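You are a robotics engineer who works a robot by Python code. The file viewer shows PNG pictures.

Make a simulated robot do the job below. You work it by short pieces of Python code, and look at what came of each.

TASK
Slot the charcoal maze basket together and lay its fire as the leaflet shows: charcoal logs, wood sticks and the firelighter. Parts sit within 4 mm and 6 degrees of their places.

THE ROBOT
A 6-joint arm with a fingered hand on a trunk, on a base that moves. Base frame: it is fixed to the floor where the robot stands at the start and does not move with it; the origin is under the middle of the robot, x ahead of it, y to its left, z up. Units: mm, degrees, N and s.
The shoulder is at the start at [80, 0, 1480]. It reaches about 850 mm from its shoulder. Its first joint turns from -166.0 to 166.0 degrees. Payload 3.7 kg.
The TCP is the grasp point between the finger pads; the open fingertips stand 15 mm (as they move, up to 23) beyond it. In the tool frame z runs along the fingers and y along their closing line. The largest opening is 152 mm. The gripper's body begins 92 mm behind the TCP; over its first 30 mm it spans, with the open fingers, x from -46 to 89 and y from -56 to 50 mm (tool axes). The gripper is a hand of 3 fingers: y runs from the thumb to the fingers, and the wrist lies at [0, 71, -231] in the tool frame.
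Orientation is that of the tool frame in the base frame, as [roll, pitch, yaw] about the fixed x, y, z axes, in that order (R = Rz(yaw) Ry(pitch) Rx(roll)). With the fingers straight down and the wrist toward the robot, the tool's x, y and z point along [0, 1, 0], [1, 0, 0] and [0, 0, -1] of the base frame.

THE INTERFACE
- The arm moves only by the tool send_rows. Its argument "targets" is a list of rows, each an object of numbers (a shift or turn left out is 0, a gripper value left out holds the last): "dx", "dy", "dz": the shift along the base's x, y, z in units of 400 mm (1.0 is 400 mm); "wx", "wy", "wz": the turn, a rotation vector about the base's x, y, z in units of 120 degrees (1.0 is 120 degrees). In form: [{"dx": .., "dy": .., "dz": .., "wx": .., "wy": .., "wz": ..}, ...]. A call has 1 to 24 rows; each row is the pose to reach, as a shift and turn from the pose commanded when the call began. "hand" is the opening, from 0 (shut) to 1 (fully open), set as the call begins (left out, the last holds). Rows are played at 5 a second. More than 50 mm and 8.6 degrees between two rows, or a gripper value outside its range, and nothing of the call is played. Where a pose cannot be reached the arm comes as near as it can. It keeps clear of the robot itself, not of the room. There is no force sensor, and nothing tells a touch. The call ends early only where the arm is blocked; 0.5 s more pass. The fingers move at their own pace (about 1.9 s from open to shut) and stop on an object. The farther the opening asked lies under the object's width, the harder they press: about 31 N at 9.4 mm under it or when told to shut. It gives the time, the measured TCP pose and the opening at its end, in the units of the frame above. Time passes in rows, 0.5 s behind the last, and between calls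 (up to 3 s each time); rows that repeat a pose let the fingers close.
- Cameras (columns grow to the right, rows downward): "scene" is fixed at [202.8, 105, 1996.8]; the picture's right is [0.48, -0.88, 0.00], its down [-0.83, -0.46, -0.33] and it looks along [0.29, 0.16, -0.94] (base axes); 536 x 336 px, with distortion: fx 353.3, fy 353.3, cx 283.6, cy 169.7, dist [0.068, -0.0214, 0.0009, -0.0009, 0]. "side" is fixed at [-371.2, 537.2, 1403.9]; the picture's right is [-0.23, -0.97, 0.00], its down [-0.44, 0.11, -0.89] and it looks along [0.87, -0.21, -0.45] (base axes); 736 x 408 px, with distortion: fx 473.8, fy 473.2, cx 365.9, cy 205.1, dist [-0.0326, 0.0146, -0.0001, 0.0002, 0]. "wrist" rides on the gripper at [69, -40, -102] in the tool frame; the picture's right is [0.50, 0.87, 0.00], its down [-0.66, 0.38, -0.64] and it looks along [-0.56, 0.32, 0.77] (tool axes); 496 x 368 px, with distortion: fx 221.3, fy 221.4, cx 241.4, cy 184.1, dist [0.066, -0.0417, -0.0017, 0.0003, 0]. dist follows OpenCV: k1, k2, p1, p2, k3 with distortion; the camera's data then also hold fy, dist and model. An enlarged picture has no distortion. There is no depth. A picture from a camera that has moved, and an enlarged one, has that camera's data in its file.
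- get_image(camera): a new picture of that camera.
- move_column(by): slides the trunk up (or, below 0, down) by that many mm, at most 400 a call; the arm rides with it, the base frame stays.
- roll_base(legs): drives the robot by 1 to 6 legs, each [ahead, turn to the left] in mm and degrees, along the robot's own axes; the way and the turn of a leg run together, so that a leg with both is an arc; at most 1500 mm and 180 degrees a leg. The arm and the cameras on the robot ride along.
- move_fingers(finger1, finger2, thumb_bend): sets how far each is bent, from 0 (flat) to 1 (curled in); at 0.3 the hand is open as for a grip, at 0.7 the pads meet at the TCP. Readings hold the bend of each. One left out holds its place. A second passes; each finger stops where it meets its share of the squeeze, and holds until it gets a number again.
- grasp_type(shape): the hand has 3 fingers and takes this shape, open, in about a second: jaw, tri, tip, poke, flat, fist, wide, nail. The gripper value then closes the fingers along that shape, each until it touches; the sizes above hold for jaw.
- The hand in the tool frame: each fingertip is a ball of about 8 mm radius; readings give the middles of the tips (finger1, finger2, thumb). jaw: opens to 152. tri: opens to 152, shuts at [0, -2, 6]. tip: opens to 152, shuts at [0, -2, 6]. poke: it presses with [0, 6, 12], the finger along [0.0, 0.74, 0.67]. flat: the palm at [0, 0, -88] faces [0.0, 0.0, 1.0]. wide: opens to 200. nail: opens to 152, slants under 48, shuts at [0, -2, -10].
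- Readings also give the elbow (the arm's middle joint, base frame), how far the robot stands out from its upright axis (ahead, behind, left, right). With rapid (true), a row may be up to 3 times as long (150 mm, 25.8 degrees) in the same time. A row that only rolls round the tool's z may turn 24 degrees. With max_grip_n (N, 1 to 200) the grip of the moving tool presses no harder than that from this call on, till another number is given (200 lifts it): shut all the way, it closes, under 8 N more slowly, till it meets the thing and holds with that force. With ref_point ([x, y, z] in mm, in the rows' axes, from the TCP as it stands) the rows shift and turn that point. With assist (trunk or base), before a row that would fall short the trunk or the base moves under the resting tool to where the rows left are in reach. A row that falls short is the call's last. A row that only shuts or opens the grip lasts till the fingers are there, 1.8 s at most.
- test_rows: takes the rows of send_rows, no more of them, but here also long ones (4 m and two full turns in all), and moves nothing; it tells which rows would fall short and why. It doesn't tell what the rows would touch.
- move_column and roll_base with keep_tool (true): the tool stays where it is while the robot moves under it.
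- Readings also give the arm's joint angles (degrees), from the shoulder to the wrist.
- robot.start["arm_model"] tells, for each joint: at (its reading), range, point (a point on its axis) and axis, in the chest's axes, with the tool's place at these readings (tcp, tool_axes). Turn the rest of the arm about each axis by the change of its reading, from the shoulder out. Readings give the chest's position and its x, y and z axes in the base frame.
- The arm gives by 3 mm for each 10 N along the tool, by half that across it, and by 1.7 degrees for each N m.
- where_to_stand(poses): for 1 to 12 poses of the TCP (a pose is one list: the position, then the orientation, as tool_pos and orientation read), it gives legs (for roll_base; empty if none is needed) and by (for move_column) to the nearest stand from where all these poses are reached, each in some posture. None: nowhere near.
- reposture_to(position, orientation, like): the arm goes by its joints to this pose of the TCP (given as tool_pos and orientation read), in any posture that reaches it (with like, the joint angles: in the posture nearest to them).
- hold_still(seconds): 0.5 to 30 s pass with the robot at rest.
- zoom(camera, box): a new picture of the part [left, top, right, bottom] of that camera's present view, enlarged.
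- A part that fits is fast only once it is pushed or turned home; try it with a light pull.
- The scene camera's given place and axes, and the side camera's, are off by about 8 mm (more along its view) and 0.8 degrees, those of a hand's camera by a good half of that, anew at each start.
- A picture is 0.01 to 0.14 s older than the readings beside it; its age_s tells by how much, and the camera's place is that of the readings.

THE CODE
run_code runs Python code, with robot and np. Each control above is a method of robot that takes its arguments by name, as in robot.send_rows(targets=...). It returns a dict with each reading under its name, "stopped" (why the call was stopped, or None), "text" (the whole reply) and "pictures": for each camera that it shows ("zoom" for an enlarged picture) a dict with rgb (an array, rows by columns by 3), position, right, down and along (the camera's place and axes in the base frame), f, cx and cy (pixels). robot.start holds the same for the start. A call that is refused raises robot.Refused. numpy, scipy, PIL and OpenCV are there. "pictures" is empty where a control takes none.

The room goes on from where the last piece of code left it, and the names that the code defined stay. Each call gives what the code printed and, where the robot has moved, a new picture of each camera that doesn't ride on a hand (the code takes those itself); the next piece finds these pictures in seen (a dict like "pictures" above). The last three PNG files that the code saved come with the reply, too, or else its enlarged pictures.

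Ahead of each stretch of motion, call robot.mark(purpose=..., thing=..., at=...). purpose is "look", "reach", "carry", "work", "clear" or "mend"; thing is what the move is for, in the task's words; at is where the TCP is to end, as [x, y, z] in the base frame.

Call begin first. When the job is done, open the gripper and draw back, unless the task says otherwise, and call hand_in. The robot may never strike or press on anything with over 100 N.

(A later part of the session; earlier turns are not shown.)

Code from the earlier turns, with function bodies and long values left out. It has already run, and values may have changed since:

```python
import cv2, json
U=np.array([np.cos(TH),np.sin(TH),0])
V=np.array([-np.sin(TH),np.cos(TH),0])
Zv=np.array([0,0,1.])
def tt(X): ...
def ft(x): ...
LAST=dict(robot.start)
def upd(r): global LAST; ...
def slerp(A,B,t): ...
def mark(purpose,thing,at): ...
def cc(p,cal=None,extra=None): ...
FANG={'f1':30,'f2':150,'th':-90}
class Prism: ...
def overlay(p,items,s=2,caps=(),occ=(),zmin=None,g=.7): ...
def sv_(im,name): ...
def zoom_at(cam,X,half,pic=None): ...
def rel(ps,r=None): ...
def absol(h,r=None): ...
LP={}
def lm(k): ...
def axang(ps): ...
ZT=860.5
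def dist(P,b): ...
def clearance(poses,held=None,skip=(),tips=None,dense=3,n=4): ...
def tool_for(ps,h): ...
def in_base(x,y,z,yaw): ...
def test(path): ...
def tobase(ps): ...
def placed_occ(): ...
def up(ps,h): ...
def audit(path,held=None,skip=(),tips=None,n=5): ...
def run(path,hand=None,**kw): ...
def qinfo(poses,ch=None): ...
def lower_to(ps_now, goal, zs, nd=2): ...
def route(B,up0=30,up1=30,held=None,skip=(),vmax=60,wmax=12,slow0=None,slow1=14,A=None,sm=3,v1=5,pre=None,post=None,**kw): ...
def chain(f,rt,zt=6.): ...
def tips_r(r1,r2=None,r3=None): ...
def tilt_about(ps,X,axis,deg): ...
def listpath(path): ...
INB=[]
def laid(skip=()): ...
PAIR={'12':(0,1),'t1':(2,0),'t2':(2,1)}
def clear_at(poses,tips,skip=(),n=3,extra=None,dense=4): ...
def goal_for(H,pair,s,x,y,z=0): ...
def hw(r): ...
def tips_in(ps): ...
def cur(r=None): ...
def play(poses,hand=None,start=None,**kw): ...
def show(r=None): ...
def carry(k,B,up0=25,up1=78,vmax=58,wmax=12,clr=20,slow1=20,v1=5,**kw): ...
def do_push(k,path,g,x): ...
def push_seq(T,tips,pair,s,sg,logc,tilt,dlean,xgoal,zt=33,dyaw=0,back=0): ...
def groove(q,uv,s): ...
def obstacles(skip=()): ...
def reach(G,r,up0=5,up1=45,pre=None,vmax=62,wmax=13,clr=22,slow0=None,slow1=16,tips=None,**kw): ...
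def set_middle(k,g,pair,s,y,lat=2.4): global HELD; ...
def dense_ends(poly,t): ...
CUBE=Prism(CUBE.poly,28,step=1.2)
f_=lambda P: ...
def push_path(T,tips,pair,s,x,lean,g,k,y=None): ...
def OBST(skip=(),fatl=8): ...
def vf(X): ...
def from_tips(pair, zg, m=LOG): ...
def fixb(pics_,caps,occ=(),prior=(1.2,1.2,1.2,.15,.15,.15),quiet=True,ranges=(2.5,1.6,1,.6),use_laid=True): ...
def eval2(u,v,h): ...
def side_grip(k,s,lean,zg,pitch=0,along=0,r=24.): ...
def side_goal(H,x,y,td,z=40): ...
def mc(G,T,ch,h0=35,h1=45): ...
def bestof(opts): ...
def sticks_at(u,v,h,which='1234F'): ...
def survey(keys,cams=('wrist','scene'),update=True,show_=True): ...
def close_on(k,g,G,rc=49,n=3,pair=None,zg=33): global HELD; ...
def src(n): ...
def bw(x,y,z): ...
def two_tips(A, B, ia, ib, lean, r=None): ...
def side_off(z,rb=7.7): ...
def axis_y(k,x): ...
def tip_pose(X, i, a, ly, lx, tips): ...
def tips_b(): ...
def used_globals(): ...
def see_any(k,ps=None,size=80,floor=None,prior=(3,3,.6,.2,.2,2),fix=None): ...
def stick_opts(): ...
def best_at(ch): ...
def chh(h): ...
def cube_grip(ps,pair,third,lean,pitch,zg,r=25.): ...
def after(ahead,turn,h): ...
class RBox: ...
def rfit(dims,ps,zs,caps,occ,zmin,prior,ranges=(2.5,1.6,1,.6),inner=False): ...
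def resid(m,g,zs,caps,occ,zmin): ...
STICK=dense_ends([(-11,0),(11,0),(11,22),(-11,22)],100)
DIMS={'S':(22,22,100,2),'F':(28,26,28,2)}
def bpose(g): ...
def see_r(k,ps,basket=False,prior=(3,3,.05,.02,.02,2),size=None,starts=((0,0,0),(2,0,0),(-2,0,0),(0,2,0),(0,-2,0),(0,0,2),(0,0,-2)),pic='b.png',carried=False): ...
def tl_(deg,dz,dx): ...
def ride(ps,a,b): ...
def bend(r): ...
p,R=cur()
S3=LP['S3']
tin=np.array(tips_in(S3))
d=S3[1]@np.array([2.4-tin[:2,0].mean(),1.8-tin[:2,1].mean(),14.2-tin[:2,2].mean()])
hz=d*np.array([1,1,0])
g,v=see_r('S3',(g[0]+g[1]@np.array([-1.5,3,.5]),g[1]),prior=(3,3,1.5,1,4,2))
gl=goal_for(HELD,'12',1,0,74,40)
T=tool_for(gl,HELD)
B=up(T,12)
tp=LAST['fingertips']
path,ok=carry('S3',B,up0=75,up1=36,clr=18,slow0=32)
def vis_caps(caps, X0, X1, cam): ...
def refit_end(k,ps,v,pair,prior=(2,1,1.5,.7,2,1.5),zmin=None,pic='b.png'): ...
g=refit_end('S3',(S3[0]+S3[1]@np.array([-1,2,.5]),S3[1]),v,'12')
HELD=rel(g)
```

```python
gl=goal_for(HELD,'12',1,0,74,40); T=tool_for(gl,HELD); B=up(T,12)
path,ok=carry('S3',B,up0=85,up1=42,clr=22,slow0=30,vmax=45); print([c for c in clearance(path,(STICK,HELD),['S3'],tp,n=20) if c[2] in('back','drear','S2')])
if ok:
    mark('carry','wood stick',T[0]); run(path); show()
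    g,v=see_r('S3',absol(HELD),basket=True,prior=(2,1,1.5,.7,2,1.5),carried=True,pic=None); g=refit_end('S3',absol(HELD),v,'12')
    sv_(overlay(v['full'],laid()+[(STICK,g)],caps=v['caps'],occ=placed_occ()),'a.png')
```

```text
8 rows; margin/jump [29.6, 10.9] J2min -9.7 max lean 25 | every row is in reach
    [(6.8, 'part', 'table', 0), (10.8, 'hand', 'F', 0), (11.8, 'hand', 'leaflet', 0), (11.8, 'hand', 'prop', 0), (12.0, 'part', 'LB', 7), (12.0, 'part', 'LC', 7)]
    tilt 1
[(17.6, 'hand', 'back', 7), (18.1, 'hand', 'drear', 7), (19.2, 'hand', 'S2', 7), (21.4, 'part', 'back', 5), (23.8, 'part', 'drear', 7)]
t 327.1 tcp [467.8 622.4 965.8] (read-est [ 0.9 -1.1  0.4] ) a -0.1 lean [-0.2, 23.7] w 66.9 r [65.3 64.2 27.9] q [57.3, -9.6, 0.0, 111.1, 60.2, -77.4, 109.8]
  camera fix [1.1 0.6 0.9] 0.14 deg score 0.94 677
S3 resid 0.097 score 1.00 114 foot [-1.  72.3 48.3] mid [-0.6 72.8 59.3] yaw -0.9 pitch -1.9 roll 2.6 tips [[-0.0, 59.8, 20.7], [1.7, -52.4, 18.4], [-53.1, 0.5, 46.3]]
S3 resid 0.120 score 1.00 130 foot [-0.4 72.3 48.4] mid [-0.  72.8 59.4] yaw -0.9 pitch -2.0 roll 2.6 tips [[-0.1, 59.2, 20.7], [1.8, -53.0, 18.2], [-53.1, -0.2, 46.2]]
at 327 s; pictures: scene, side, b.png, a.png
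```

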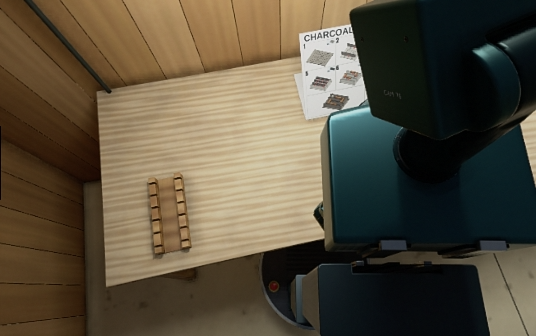

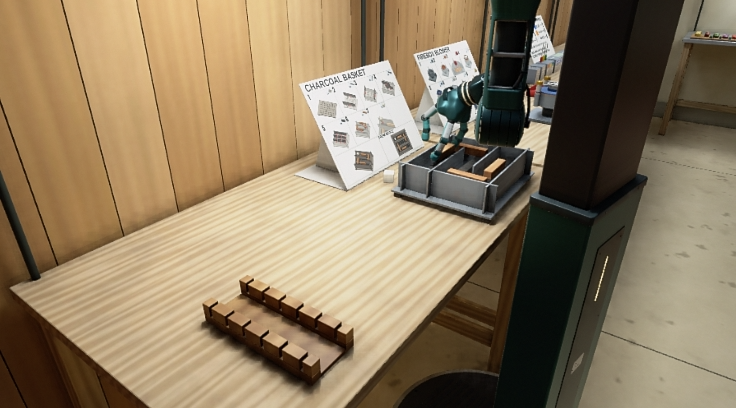

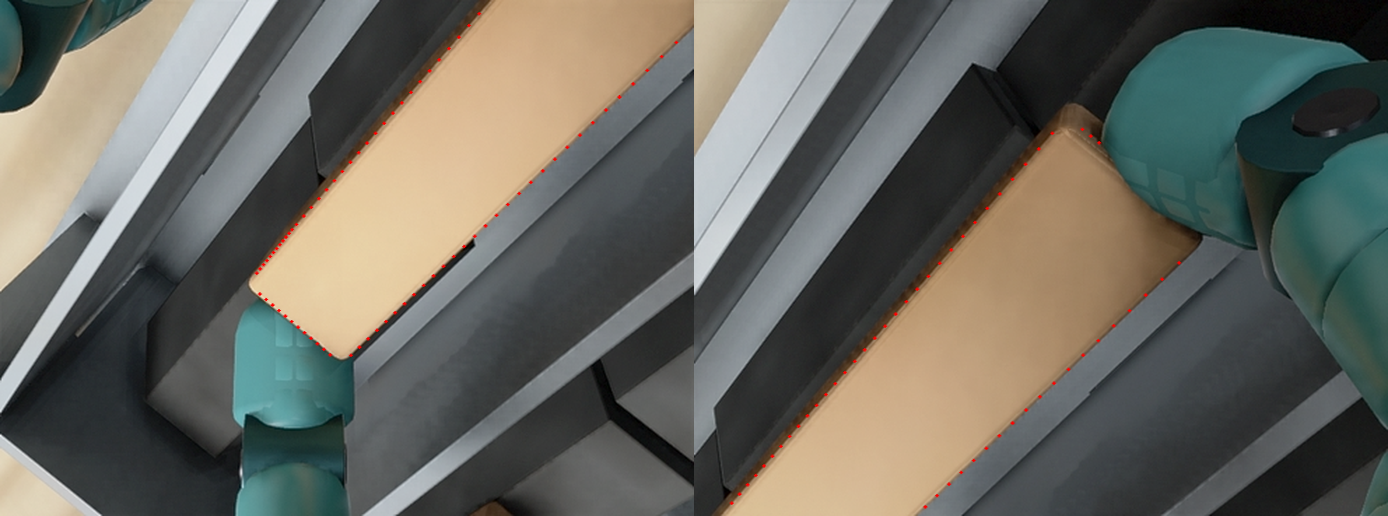

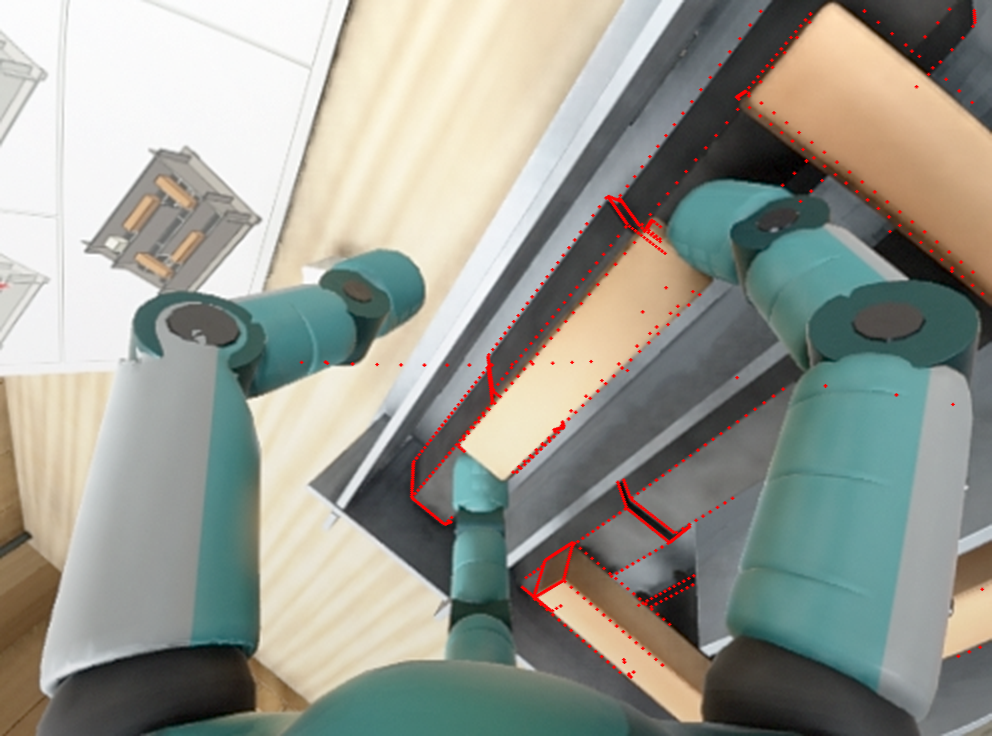

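```python
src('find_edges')
def chroma(q):
    q=dict(cc(q)); f=cv2.GaussianBlur(q['rgb'].astype(np.float32),(0,0),.8); s=np.clip((f[...,0]-f[...,2])/(f[...,0]+f[...,2]+12)/.25,0,1)*220
    q['rgb']=np.repeat(s[...,None],3,2).astype(np.uint8); return {k_:x for k_,x in q.items() if not k_.startswith('_')}
print(cc(v['zs'][0]).keys())
v2=dict(v); v2['zs']=[chroma(q) for q in v['zs']]
g=refit_end('S3',absol(HELD),v2,'12',pic='a.png'); print(bpose(absol(HELD)))
mm=RBox(*DIMS['S'],g[1].T@(cc(v['zs'][0])['position']-g[0])); sv_(np.hstack([overlay(q,[(mm,g)],s=1.4,g=.6) for q in v['zs']]),'b.png')
```

```text
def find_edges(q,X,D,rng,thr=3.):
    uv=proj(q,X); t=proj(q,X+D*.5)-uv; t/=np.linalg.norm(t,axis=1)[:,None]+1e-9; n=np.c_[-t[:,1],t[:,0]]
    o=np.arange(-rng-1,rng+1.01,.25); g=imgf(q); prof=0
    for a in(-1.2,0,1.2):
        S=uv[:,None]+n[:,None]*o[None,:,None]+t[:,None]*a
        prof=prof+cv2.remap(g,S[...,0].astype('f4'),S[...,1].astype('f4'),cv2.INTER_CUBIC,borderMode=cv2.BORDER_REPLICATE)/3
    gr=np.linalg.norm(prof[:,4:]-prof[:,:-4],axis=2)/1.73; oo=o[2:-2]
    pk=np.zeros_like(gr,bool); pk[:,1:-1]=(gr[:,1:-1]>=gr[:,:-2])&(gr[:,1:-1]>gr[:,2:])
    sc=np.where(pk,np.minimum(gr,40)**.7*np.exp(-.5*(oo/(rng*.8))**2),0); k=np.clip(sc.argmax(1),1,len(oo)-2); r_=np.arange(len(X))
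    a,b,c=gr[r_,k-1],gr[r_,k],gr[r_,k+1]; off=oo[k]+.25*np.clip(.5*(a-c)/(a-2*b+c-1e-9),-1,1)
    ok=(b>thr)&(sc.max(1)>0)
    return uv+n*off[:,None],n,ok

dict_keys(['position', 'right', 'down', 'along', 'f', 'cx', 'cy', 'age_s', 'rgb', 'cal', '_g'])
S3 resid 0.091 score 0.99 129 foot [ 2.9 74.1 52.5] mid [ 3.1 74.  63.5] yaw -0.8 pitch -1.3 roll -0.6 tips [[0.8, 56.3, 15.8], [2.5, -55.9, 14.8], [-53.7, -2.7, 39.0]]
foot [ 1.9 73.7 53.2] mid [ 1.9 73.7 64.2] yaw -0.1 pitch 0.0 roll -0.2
at 327 s; pictures: a.png, b.png
```

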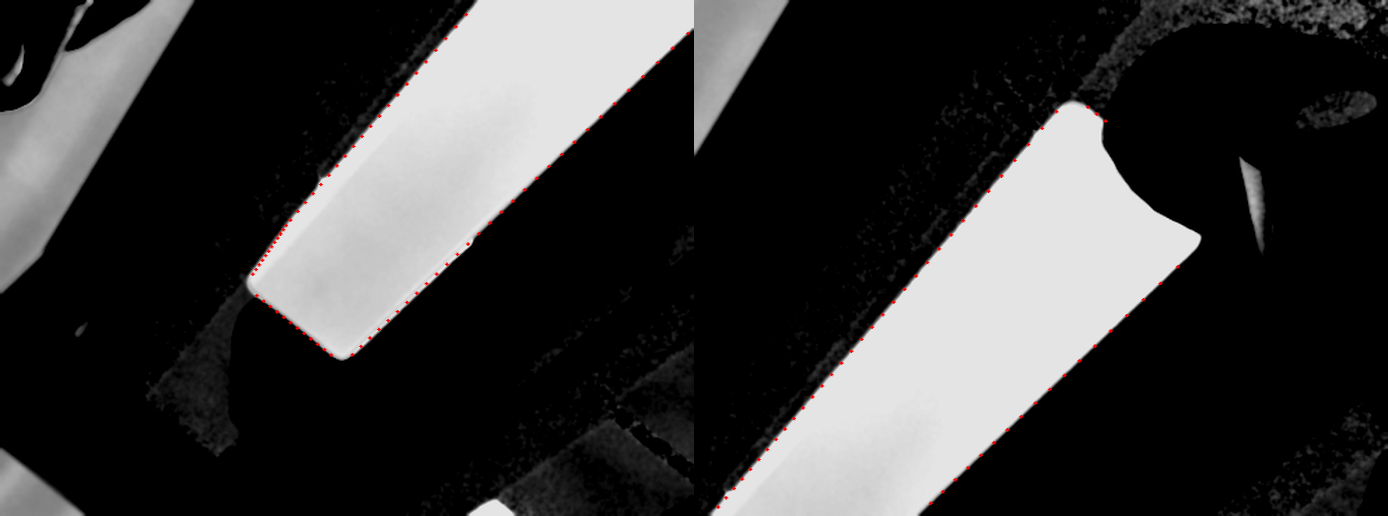

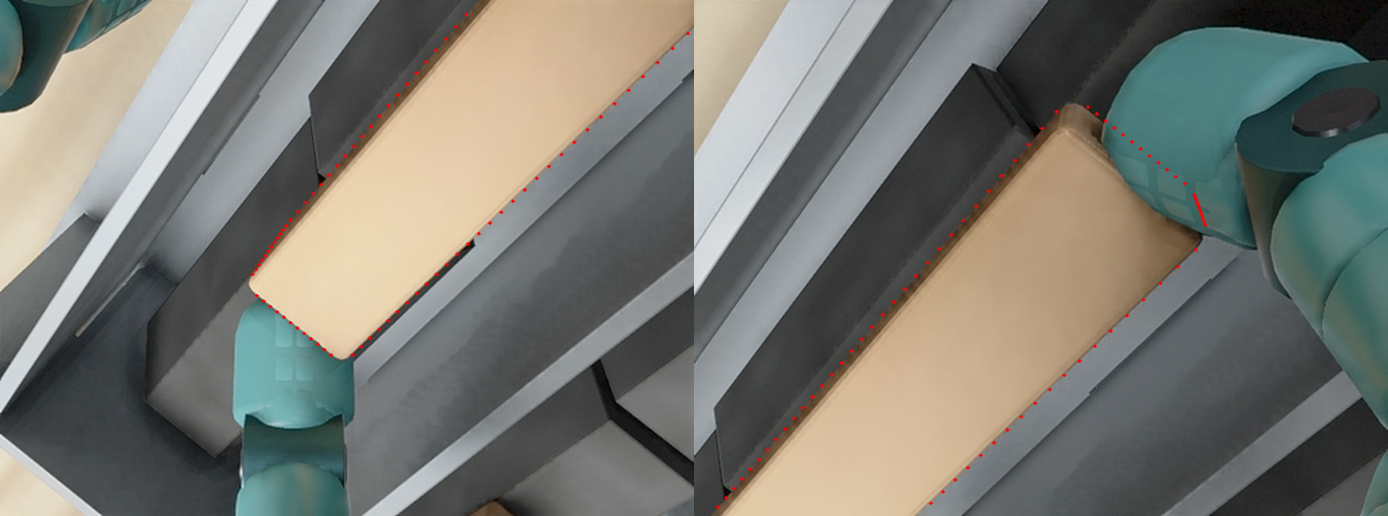

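```python
g=tilt_about(g,g[0]+g[1][:,2]*11,g[1][:,0],0); HELD=rel(g); gl=goal_for(HELD,'12',1,.2,75.1,40); T=tool_for(gl,HELD)
print(clear_at([T],tips_r(71.5,71.5,28),skip=['S3'],n=5),tt(T[0]-cur()[0]).round(1))
lower_to(g,gl,[8,3,.9,.2],nd=2); show()
upd(robot.move_fingers(finger1=bend(70.5),finger2=bend(70.5))); show()
INB.append('S3'); LP['S3']=gl
def see_c(k,ps,prior=(3,3,.3,.05,.05,2),pic='b.png',size=None):
    g,v=see_r(k,ps,basket=True,prior=prior,pic=None,size=size,starts=[(0,0,0)]); zs=[chroma(q) for q in v['zs']] if k!='F' else v['zs']; best=None
    caps=vis_caps(v['caps'],ps[0]+ps[1]@np.array([0,-lm(k).t/2,22]),ps[0]+ps[1]@np.array([0,lm(k).t/2,22]),cc(zs[0])['position'])
    for d in((0,0,0),(1.5,0,0),(-1.5,0,0),(0,1.5,0),(0,-1.5,0)):
        gg,sc,mm=rfit(DIMS[k[0]],(ps[0]+ps[1]@np.array(d,float),ps[1]),zs,caps,v['occ'],None,prior); e=resid(mm,gg,zs,caps,v['occ'],None)
        if best is None or e<best[0]: best=(e,gg,sc,mm)
    e,gg,sc,mm=best; print('  colour fit',k,'resid %.3f score %.2f %d'%(e,*sc),bpose(gg),'tips',tips_in(gg))
    if pic: sv_(np.hstack([overlay(q,[(mm,gg)],s=1.4,caps=caps,occ=v['occ'],g=.7) for q in v['zs']]),pic)
    return gg,v
g,v=see_c('S3',goal_for(HELD,'12',1,0,74,40)); LP['S3']=g
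```

```text
[(4.2, 'LI', 'f2', 0.0), (6.2, 'LB', 'f1', 0.0), (10.7, 'back', 'th', 0.0), (11.0, 'drear', 'f2', 0.0), (12.4, 'S2', 'f1', 0.0)] [ -3.8   1.4 -12.8]
t 328.2 tcp [465.3 624.  954.3] (read-est [-0.7 -0.7  0.1] ) a 0.6 lean [0.6, 23.2] w 66.9 r [65.3 64.2 27.9] q [55.9, -10.4, 0.0, 109.5, 59.8, -75.4, 107.0]
t 329.0 tcp [465.3 624.  954.3] (read-est [-0.8 -0.7 -0.4] ) a 0.6 lean [0.6, 23.2] w 75.2 r [72.1 71.8 27.9] q [55.9, -10.4, 0.0, 109.4, 59.8, -75.4, 106.9]
  camera fix [-0.   0.4 -0.2] 0.09 deg score 0.93 634
S3 resid 0.320 score 0.71 134 foot [-1.  73.6 39.6] mid [-1.  73.6 50.6] yaw 0.4 pitch -0.0 roll 0.0 tips [[3.1, 63.0, 15.3], [3.0, -62.0, 13.2], [-55.4, -1.4, 39.3]]
  colour fit S3 resid 0.129 score 0.99 150 foot [-0.3 74.8 40.8] mid [-0.3 74.8 51.8] yaw -0.3 pitch -0.0 roll -0.0 tips [[3.5, 62.3, 14.1], [5.0, -62.7, 12.0], [-54.2, -2.9, 38.0]]
at 329 s; pictures: scene, side, b.png
```

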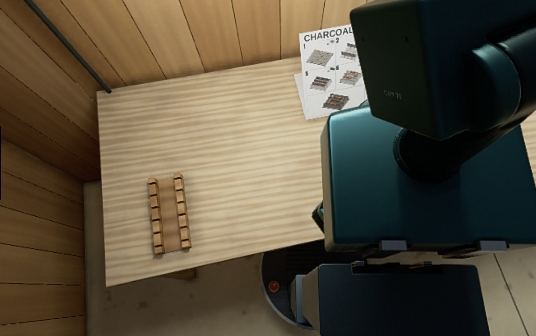

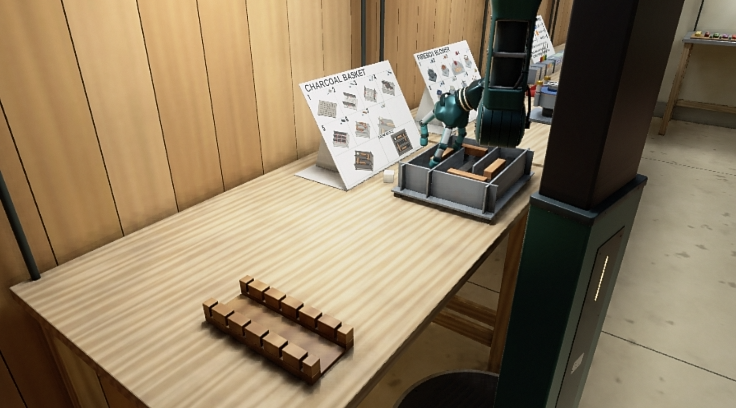

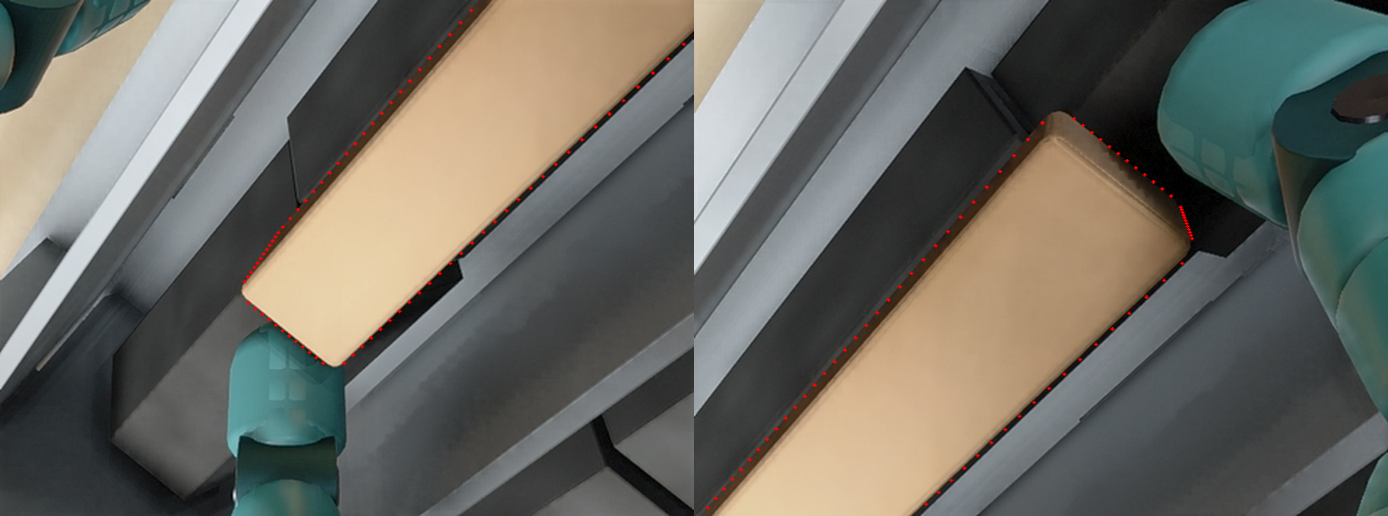

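```python
LP['S3']=in_base(-.5,74.5,40,90 if tobase(LP['S3'])[1][0,1]<0 else -90)
def block_pts(tips):
    # fingertip blocks as seen in the side picture: axis 2.3 mm outside the ball's centre, radius 10
    P=[];nm=[]
    for f,t in zip(('f1','f2','th'),tips):
        a=np.radians(FANG[f]); e=np.array([np.cos(a),np.sin(a),0]); J=chain(f,np.array(t)@e,t[2]); d=J[3]-J[2]; d/=np.linalg.norm(d); n=np.array([d[1],-d[0]])
        for s_,o in((0,2.3),(.15,2.2),(.3,2),(.45,1.7),(.6,1.3),(.8,.6),(1,0)):
            x=J[3]+(J[2]-J[3])*s_+n*o; P.append(e*x[0]+np.array([0,0,x[1]])); nm.append(f)
        for s_ in(.25,.5,.75,1): x=J[2]+(J[1]-J[2])*s_; P.append(e*x[0]+np.array([0,0,x[1]])); nm.append(f)
    return np.array(P),nm
def bclear(T,tips,keys,ob_=None):
    ob_=ob_ or obstacles(); P,nm=block_pts(tips); W=T[0]+P@T[1].T; out=[]
    for k in keys: d=dist(W,ob_[k])-10; j=d.argmin(); out.append('%s/%s %.1f'%(k,nm[j],d[j]))
    return '  '.join(out)
FP=in_base(-100,74,40,0); edge=bw(-86,74,40)
for zg in(21.5,):
  for lean in(0,6):
    for ph in(8,11,14,17):
      for d in(0,2,4,6):
        T=cube_grip(FP,'12',90,lean,0,zg,r=24); T=up(tilt_about(T,edge,V,ph),d)
        print(zg,lean,ph,d,'| shut',bclear(T,tips_r(24,24,40),['left','S3']),'| open',bclear(T,tips_r(28,28,40),['left','S3','drear','back']))
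for lean in(0,6):
    G=cube_grip(LP['F'],'12',118.2,lean,0,21.5,r=24.5); print(lean,bclear(G,tips_r(40),['leaflet','table','base','left','back']),clear_at([G,up(G,80)],tips_r(40),n=4),qinfo([G,up(G,90)]))
print(qinfo([T,up(T,40)]))
```

```text
21.5 0 8 0 | shut left/f2 0.7  S3/f1 4.7 | open left/f2 -1.6  S3/f1 3.0  drear/f1 15.4  back/th 5.1
21.5 0 8 2 | shut left/f2 1.6  S3/f1 6.0 | open left/f2 -0.6  S3/f1 4.2  drear/f1 15.9  back/th 5.1
21.5 0 8 4 | shut left/f2 2.6  S3/f1 7.5 | open left/f2 0.2  S3/f1 5.4  drear/f1 16.5  back/th 5.1
21.5 0 8 6 | shut left/f2 3.6  S3/f1 8.8 | open left/f2 1.3  S3/f1 6.7  drear/f1 17.2  back/th 5.1
21.5 0 11 0 | shut left/f2 3.2  S3/f1 2.7 | open left/f2 1.0  S3/f1 0.8  drear/f1 15.1  back/th 5.1
21.5 0 11 2 | shut left/f2 4.1  S3/f1 4.0 | open left/f2 1.8  S3/f1 2.3  drear/f1 15.5  back/th 5.1
21.5 0 11 4 | shut left/f2 5.0  S3/f1 5.4 | open left/f2 2.7  S3/f1 3.5  drear/f1 16.0  back/th 5.1
21.5 0 11 6 | shut left/f2 5.9  S3/f1 7.0 | open left/f2 3.5  S3/f1 4.8  drear/f1 16.6  back/th 5.1
21.5 0 14 0 | shut left/f2 5.7  S3/f1 0.6 | open left/f2 3.4  S3/f1 -1.4  drear/f1 14.6  back/th 5.1
21.5 0 14 2 | shut left/f2 6.5  S3/f1 1.9 | open left/f2 4.2  S3/f1 0.2  drear/f1 15.2  back/th 5.1
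21.5 0 14 4 | shut left/f2 7.3  S3/f1 3.4 | open left/f2 4.9  S3/f1 1.5  drear/f1 15.5  back/th 5.1
21.5 0 14 6 | shut left/f2 8.2  S3/f1 5.0 | open left/f2 5.8  S3/f1 2.9  drear/f1 16.0  back/th 5.1
21.5 0 17 0 | shut left/f2 8.1  S3/f1 -1.6 | open left/f2 5.8  S3/f1 -3.5  drear/f1 14.0  back/th 5.1
21.5 0 17 2 | shut left/f2 8.9  S3/f1 -0.1 | open left/f2 6.4  S3/f1 -1.9  drear/f1 14.6  back/th 5.1
21.5 0 17 4 | shut left/f2 9.7  S3/f1 1.4 | open left/f2 7.2  S3/f1 -0.4  drear/f1 15.2  back/th 5.1
21.5 0 17 6 | shut left/f2 10.4  S3/f1 3.0 | open left/f2 7.9  S3/f1 1.0  drear/f1 15.6  back/th 5.1
21.5 6 8 0 | shut left/f2 0.2  S3/f1 4.2 | open left/f2 -2.0  S3/f1 2.3  drear/f1 13.3  back/th 4.9
21.5 6 8 2 | shut left/f2 1.3  S3/f1 5.6 | open left/f2 -0.9  S3/f1 3.8  drear/f1 13.9  back/th 4.9
21.5 6 8 4 | shut left/f2 2.2  S3/f1 6.9 | open left/f2 -0.1  S3/f1 4.9  drear/f1 14.4  back/th 5.1
21.5 6 8 6 | shut left/f2 3.4  S3/f1 8.4 | open left/f2 1.0  S3/f1 6.3  drear/f1 15.1  back/th 5.5
21.5 6 11 0 | shut left/f2 2.9  S3/f1 2.0 | open left/f2 0.6  S3/f1 0.2  drear/f1 12.5  back/th 4.9
21.5 6 11 2 | shut left/f2 3.7  S3/f1 3.5 | open left/f2 1.4  S3/f1 1.7  drear/f1 13.4  back/th 4.9
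21.5 6 11 4 | shut left/f2 4.8  S3/f1 4.9 | open left/f2 2.4  S3/f1 3.1  drear/f1 14.0  back/th 5.2
21.5 6 11 6 | shut left/f2 5.7  S3/f1 6.5 | open left/f2 3.2  S3/f1 4.4  drear/f1 14.5  back/th 5.6
21.5 6 14 0 | shut left/f2 5.3  S3/f1 -0.2 | open left/f2 3.0  S3/f1 -1.9  drear/f1 11.7  back/th 4.9
21.5 6 14 2 | shut left/f2 6.3  S3/f1 1.5 | open left/f2 3.9  S3/f1 -0.4  drear/f1 12.5  back/th 5.0
21.5 6 14 4 | shut left/f2 7.1  S3/f1 2.9 | open left/f2 4.6  S3/f1 1.2  drear/f1 13.4  back/th 5.2
21.5 6 14 6 | shut left/f2 8.1  S3/f1 4.5 | open left/f2 5.5  S3/f1 2.5  drear/f1 14.0  back/th 5.7
21.5 6 17 0 | shut left/f2 7.9  S3/f1 -2.4 | open left/f2 5.5  S3/f1 -4.0  drear/f1 11.1  back/th 4.9
21.5 6 17 2 | shut left/f2 8.6  S3/f1 -0.5 | open left/f2 6.2  S3/f1 -2.5  drear/f1 11.7  back/th 5.0
21.5 6 17 4 | shut left/f2 9.5  S3/f1 0.9 | open left/f2 6.9  S3/f1 -0.8  drear/f1 12.5  back/th 5.3
21.5 6 17 6 | shut left/f2 10.3  S3/f1 2.5 | open left/f2 7.7  S3/f1 0.6  drear/f1 13.4  back/th 5.8
0 leaflet/th 1.8  table/f1 10.3  base/f2 19.9  left/f2 10.2  back/f2 24.7 [(4.4, 'leaflet', 'th', 0.0), (4.4, 'prop', 'th', 0.0), (9.7, 'leaflet2', 'th', 0.0), (10.5, 'left', 'f2', 0.0)] m 25.6 J2   5.5 J6  -89.4 J7  117.3 D 485
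6 leaflet/th 4.8  table/f1 9.4  base/f2 18.5  left/f2 8.0  back/f2 19.9 [(7.3, 'leaflet', 'th', 0.0), (7.3, 'prop', 'th', 0.0), (8.3, 'left', 'f2', 0.0), (12.0, 'table', 'f1', 0.0)] m 27.9 J2   3.5 J6  -87.1 J7  111.8 D 482
m 21.3 J2  -9.4 J6  -93.7 J7  137.4 D 386
at 329 s; pictures: none, as the robot has not moved
```

```python
FG=dict(lean=5,pitch=0,zg=21.3,r=25)
G=cube_grip(LP['F'],'12',axang(LP['F'])+90,**FG); p,R=cur()
lift=[(p+Zv*5,R),(p+Zv*20,R),(p+Zv*36,R),(p+Zv*44+V*4-U*4,R)]; print(clearance(lift,tips=LAST['fingertips'],n=4))
path=route(up(G,16),up0=2,up1=55,A=lift[-1],vmax=45,wmax=9,slow1=20,v1=8,tips=tips_r(50,50,39),ob=OBST(fatl=2),clr=18)
audit(lift+path,tips=tips_r(39),n=1); print(clear_at([lift[-1]]+path,tips_r(39),n=4),clear_at([lift[-1]]+path[:3],tips_r(72,72,39),n=2)); listpath(path)
```

```text
[(4.4, 'hand', 'S3', 0), (5.4, 'hand', 'LI', 0), (7.6, 'hand', 'LB', 0), (11.5, 'hand', 'back', 0)]
12 rows; margin/jump [28.9, 8.5] J2min -10.2 max lean 24 | every row is in reach
    [(-9.2, 'hand', 'S3', 0)]
[(9.1, 'left', 'f2', 8.0), (14.5, 'F', 'f2', 8.0), (15.1, 'leaflet', 'th', 8.0), (15.1, 'prop', 'th', 8.0)] [(15.7, 'back', 'f2', 3.0), (28.8, 'S3', 'f1', 0.5)]
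[453. 638. 998.] 3 22 [ 51.  -9. 118.  55. -80. 118.]
[439. 657. 994.] 8 19 [ 45.  -6. 117.  52. -81. 120.]
[419. 682. 990.] 15 14 [ 36.  -3. 114.  47. -83. 123.]
[398. 706. 980.] 21 10 [ 28.   1. 110.  43. -84. 124.]
[378. 725. 958.] 28 5 [ 21.   4. 104.  39. -84. 122.]
[377. 727. 937.] 28 5 [ 21.   4.  99.  39. -80. 120.]
[377. 727. 919.] 28 5 [ 21.   4.  96.  40. -77. 117.]
[377. 727. 905.] 28 5 [ 21.   4.  92.  40. -75. 115.]
at 329 s; pictures: scene, side
```

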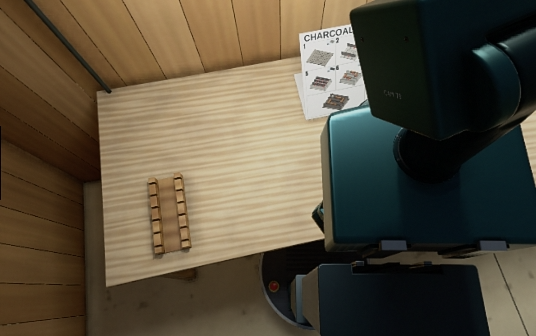

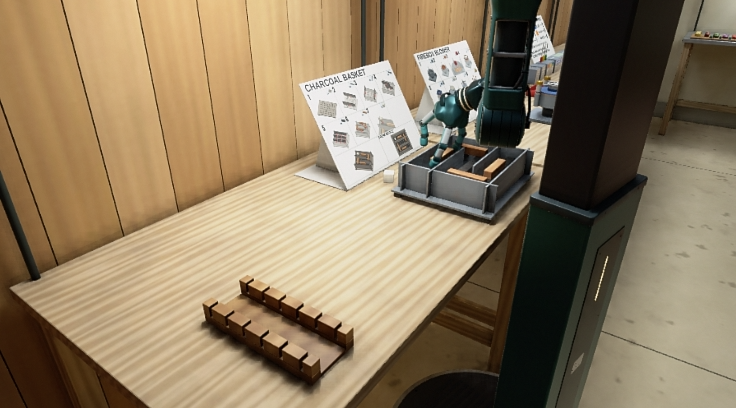

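```python
mark('clear','wood stick',lift[-1][0]); run(lift)
mark('reach','firelighter',G[0]); run(path,hand=hw(39)); show()
g,v=see_r('F',LP['F'],prior=(3,3,1,.2,.2,3),size=75); sv_(overlay(v['full'],[(CUBE,g)],caps=v['caps']),'a.png')
rr=[]
for w in(26,27,28,29,30):
    for h in(24,25,26,27,28,30):
        for rho in(.7,1.5,2.2):
            g_,sc,m=rfit((w,h,w,rho),(np.array([*g[0][:2],ZT]),g[1]),v['zs'],v['caps'],v['occ'],ZT-2,(3,3,.7,.02,.02,2),ranges=(1.8,1,.6)); rr.append((round(resid(m,g_,v['zs'],v['caps'],v['occ'],ZT-2),3),w,h,rho,round(sc[0],2),sc[1],tt(g_[0]).round(1)))
for x in sorted(rr,key=lambda x:x[0])[:8]: print(x)
```

```text
t 332.3 tcp [376.4 726.6 904.3] (read-est [-0.4 -0.1 -1. ] ) a 28.3 lean [-2.3, 4.3] w 60.5 r [37.8 39.4 38.9] q [20.7, 3.6, 0.0, 92.7, 40.0, -75.3, 115.1]
F resid 0.176 score 0.84 86 at [381.6 714.4 862. ] ang 26.9  26.9 pitch 0.1 roll -0.2 tips [[3.9, 34.1, 35.2], [5.6, -33.3, 34.1], [-52.8, 0.1, 39.5]]
(np.float64(0.098), 28, 28, 1.5, np.float64(0.96), 94, array([381.2, 713.8, 858.9]))
(np.float64(0.098), 28, 28, 2.2, np.float64(0.96), 83, array([381.6, 714.5, 860.4]))
(np.float64(0.105), 27, 27, 0.7, np.float64(1.0), 94, array([381.9, 714.9, 861.6]))
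(np.float64(0.109), 27, 28, 0.7, np.float64(1.0), 96, array([381.7, 714.6, 860.3]))
(np.float64(0.127), 27, 28, 1.5, np.float64(1.0), 90, array([382.1, 715.4, 861.9]))
(np.float64(0.134), 28, 27, 1.5, np.float64(0.99), 91, array([381.4, 714.1, 860.2]))
(np.float64(0.142), 28, 27, 0.7, np.float64(0.99), 96, array([381. , 713.4, 858.8]))
(np.float64(0.143), 28, 27, 2.2, np.float64(1.0), 83, array([381.7, 714.6, 861.3]))
at 332 s; pictures: scene, side, b.png, a.png
```

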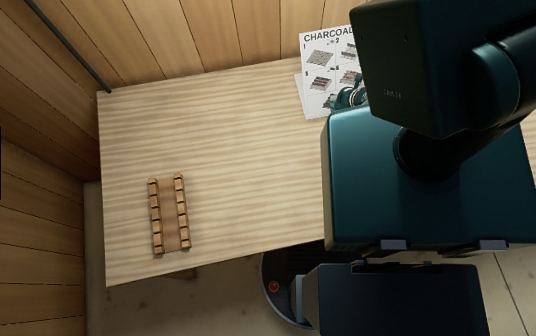

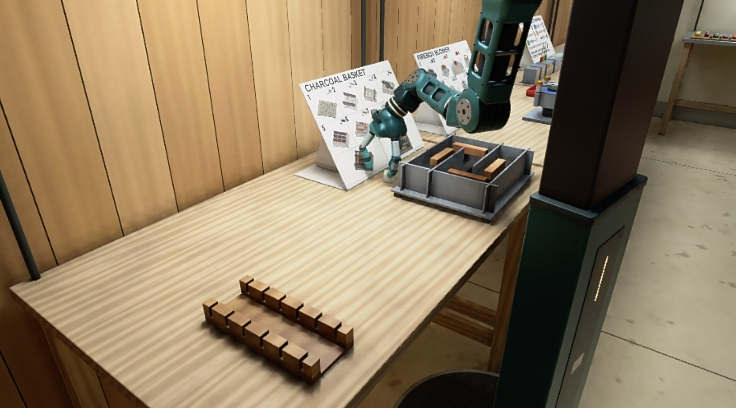

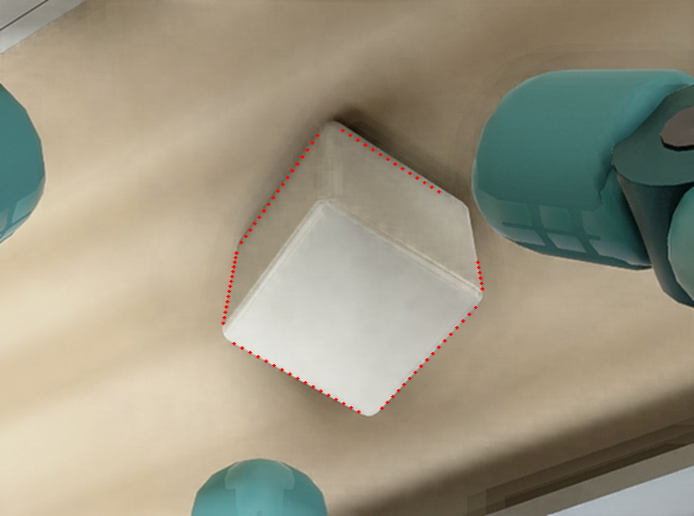

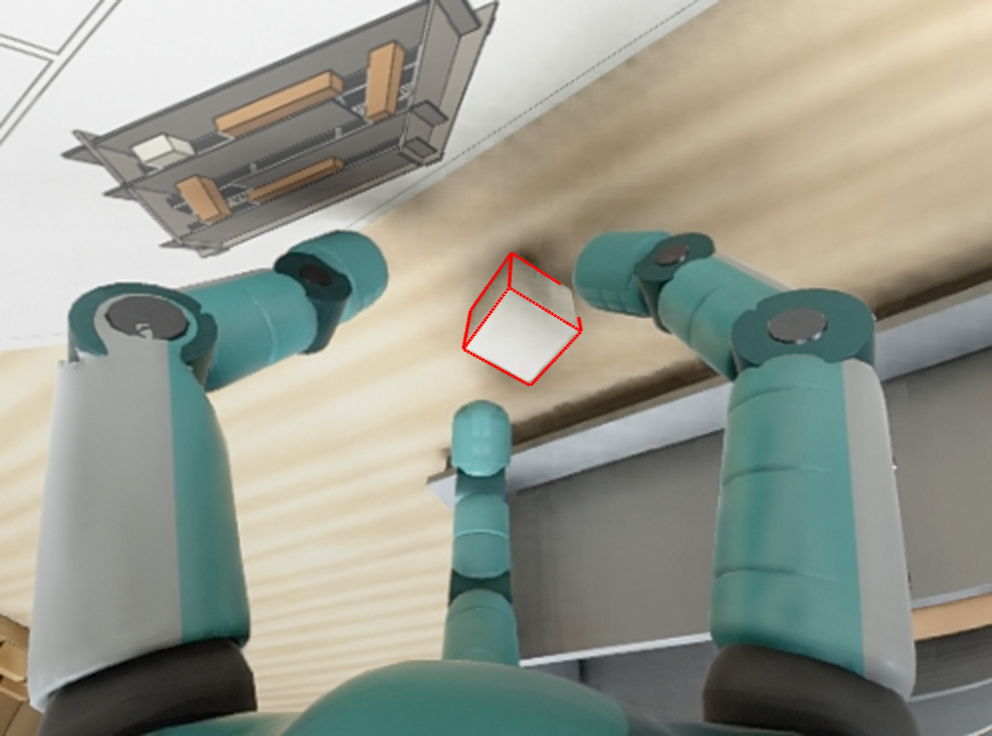

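```python
DIMS['F']=(28,28,28,2); CUBE=Prism([(-14,0),(14,0),(14,28),(-14,28)],28,step=1.2)
g,v=see_r('F',(np.array([*g[0][:2],ZT]),g[1]),prior=(3,3,.7,.1,.1,3),size=75,pic=None); LP['F']=g
FG=dict(lean=5,pitch=0,zg=22.3,r=25.5); G=cube_grip(g,'12',axang(g)+90,**FG); p,R=cur(); d=G[0]-p; hz=d*np.array([1,1,0]); print(tt(d).round(1),bclear(G,LAST['fingertips'],['leaflet','table','left']))
play([(p+hz*a_+Zv*d[2]*b_,slerp(R,G[1],a_)) for a_,b_ in((.6,.3),(1,.7),(1,.93),(1,1))]); show()
g,v=see_r('F',g,prior=(3,3,1,.2,.2,3),size=75)
```

```text
F resid 0.090 score 0.99 88 at [381.5 714.3 860. ] ang 26.6  26.6 pitch 0.1 roll -0.2 tips [[3.7, 34.2, 37.2], [5.7, -33.1, 36.1], [-52.9, -0.1, 41.6]]
[ -0.2  -1.6 -14.8] leaflet/th 5.8  table/f2 9.3  left/f2 7.3
t 333.2 tcp [376.  725.  889.5] (read-est [-0.3 -1.2  1. ] ) a 26.6 lean [-2.2, 4.4] w 60.5 r [37.8 39.4 38.9] q [20.6, 2.9, 0.0, 90.7, 39.9, -72.0, 114.9]
F resid 0.058 score 1.00 59 at [382.3 715.5 858.8] ang 27.3  27.3 pitch 0.1 roll -0.1 tips [[7.4, 31.3, 23.8], [6.6, -36.1, 22.6], [-50.6, -0.6, 28.1]]
at 333 s; pictures: scene, side, b.png
```

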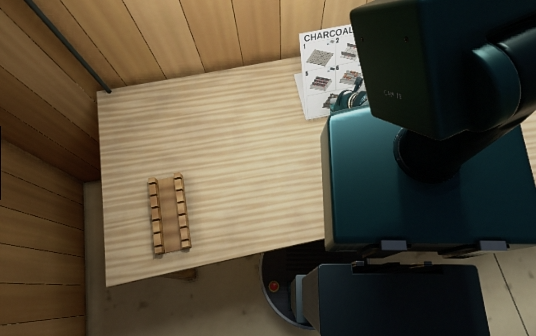

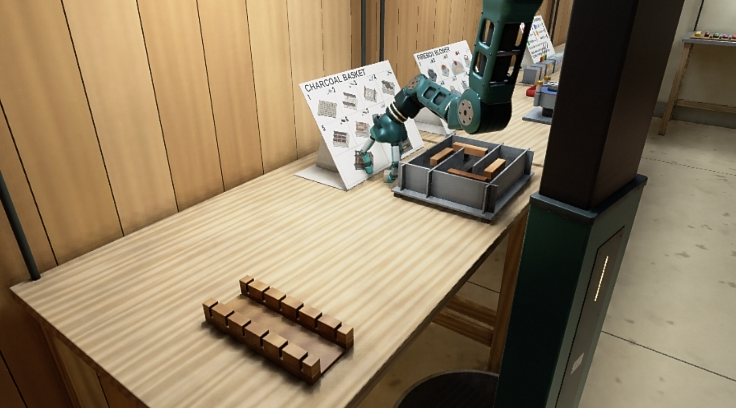

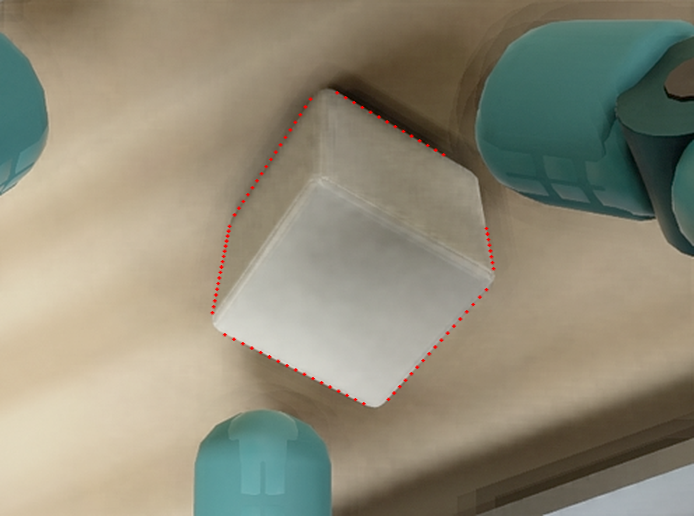

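```python
p,R=cur(); play([(p+g[1][:,1]*1.6-Zv*1.6,R)])
upd(robot.move_fingers(finger1=bend(20.5),finger2=bend(20.5))); show(); print(LAST['bend'],LAST['fingertips'])
g,v=see_r('F',g,prior=(3,3,1.5,2,3,3),size=75); HELD=rel(g)
```

```text
t 335.0 tcp [377.5 725.7 887.9] (read-est [ 0.1  0.4 -0.1] ) a 26.6 lean [-2.2, 4.4] w 39.5 r [23.2 23.5 38.9] q [20.6, 3.3, 0.0, 89.8, 40.0, -71.6, 114.5]
[0.62, 0.62, 0.54] [[20.2, 11.5, 6.2], [-20.4, 11.6, 6.9], [0.2, -38.9, 5.8]]
F resid 0.033 score 1.00 40 at [381.8 715.4 858.9] ang 26.3  26.3 pitch -0.2 roll -0.4 tips [[-0.4, 20.8, 22.0], [-0.2, -19.8, 21.1], [-50.5, 0.5, 26.3]]
at 335 s; pictures: scene, side, b.png
```

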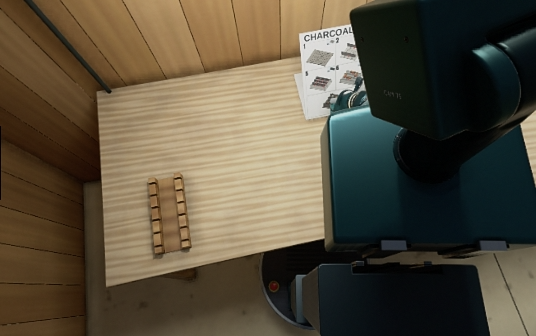

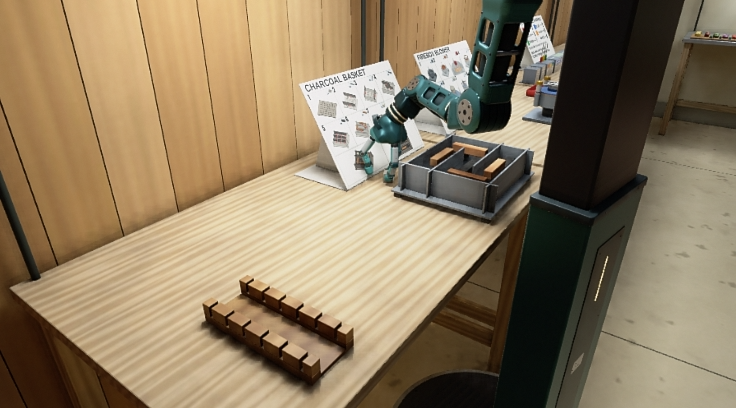

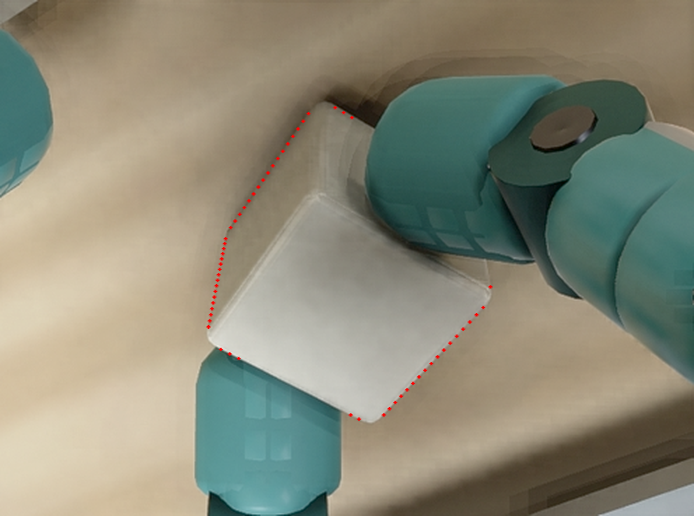

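```python
def f_goal(H,ph=10.5,d=3.,x=-100.5,y=74.6):
    g0=goal_for(H,'12',1,x,y,40); return up(tilt_about(g0,bw(x+12,y,42),V,ph),d)
tp=LAST['fingertips']
for ph in(9,10.5,12):
    for d in(1.5,3):
        T=tool_for(f_goal(HELD,ph,d),HELD); print(ph,d,'shut',bclear(T,tp,['left','S3','back']),'| open',bclear(T,tips_r(28,28,38.9),['left','S3','drear']))
gl=f_goal(HELD,10.5,2.5); T=tool_for(gl,HELD); B=up(T,11); print(qinfo([T,up(T,45)]))
path,ok=carry('F',B,up0=78,up1=38,clr=20,slow0=30,vmax=42,wmax=9); listpath(path)
```

```text
9 1.5 shut left/f2 1.6  S3/f1 5.3  back/th 4.3 | open left/f2 -0.4  S3/f1 3.2  drear/f1 14.8
9 3 shut left/f2 2.2  S3/f1 6.2  back/th 4.3 | open left/f2 0.2  S3/f1 4.1  drear/f1 15.1
10.5 1.5 shut left/f2 2.7  S3/f1 4.2  back/th 4.3 | open left/f2 0.7  S3/f1 2.2  drear/f1 14.6
10.5 3 shut left/f2 3.4  S3/f1 5.2  back/th 4.3 | open left/f2 1.3  S3/f1 3.2  drear/f1 14.9
12 1.5 shut left/f2 3.9  S3/f1 3.1  back/th 4.3 | open left/f2 1.8  S3/f1 1.1  drear/f1 14.2
12 3 shut left/f2 4.6  S3/f1 4.2  back/th 4.3 | open left/f2 2.5  S3/f1 2.3  drear/f1 14.7
m 19.4 J2 -12.6 J6  -90.3 J7  137.1 D 372
8 rows; margin/jump [19.6, 9.5] J2min -12.2 max lean 11 | every row is in reach
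    [(4.5, 'part', 'table', 0), (8.8, 'hand', 'back', 7), (10.4, 'hand', 'leaflet', 0), (10.4, 'hand', 'prop', 0), (11.6, 'hand', 'left', 7), (13.2, 'part', 'LI', 7)]
    tilt 10
[377. 726. 907.] 27 5 [ 21.   3.  93.  39. -74. 117.]
[377. 726. 936.] 27 5 [ 21.   3. 100.  38. -79. 121.]
[377. 718. 972.] 25 5 [ 22.   3. 108.  38. -85. 127.]
[377. 685. 996.] 17 6 [ 25.  -0. 117.  37. -89. 136.]
[ 375.  646. 1001.] 8 9 [ 31.  -5. 123.  37. -91. 141.]
[372. 613. 999.] 1 11 [ 37. -10. 127.  38. -90. 143.]
[371. 609. 978.] 0 11 [ 37. -12. 124.  38. -87. 141.]
[371. 609. 964.] 0 11 [ 37. -12. 121.  39. -84. 139.]
at 335 s; pictures: scene, side
```

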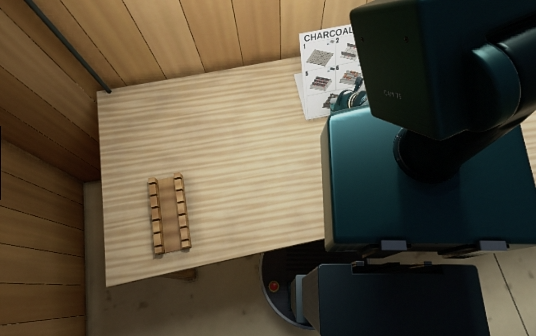

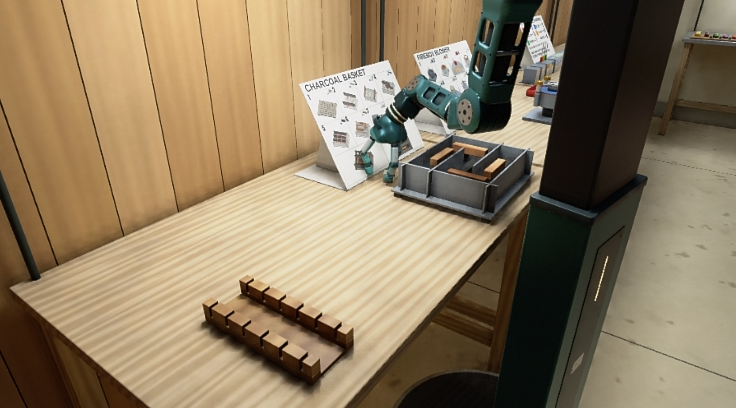

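```python
mark('carry','firelighter',T[0]); run(path); show()
g,v=see_r('F',absol(HELD),basket=True,prior=(1.5,1.5,1.5,2,3,2),carried=True,size=75); print('by grip',bpose(absol(HELD))); print(tips_b())
sv_(overlay(v['full'],laid()+[(CUBE,g)],caps=v['caps'],occ=placed_occ()),'a.png')
q=zoom_at('side',bw(-100,74,70),45); sv_(overlay(q,[(CUBE,g)],s=1.5,occ=placed_occ(),g=.8),'c.png')
```

```text
t 337.0 tcp [371.3 609.6 964.5] (read-est [-0.   0.2  0.4] ) a 0.4 lean [-10.2, 4.6] w 39.6 r [22.6 22.1 38.9] q [37.1, -12.3, 0.0, 121.8, 38.5, -84.3, 139.0]
  camera fix [0.2 1.7 0.7] 0.18 deg score 0.87 609
F resid 0.020 score 1.00 60 foot [-99.9  77.1  57.8] mid [-97.9  77.   68.6] yaw -0.9 pitch -10.3 roll -0.4 tips [[-0.7, 19.6, 20.3], [-0.1, -19.3, 20.3], [-50.1, -0.9, 24.4]]
by grip foot [-100.9   76.5   56.6] mid [-98.9  76.5  67.4] yaw -0.1 pitch -10.5 roll -0.0
[[-77.0, 77.3, 74.3], [-115.3, 77.3, 81.3], [-95.5, 127.0, 82.3]]
at 337 s; pictures: scene, side, b.png, a.png, c.png
```

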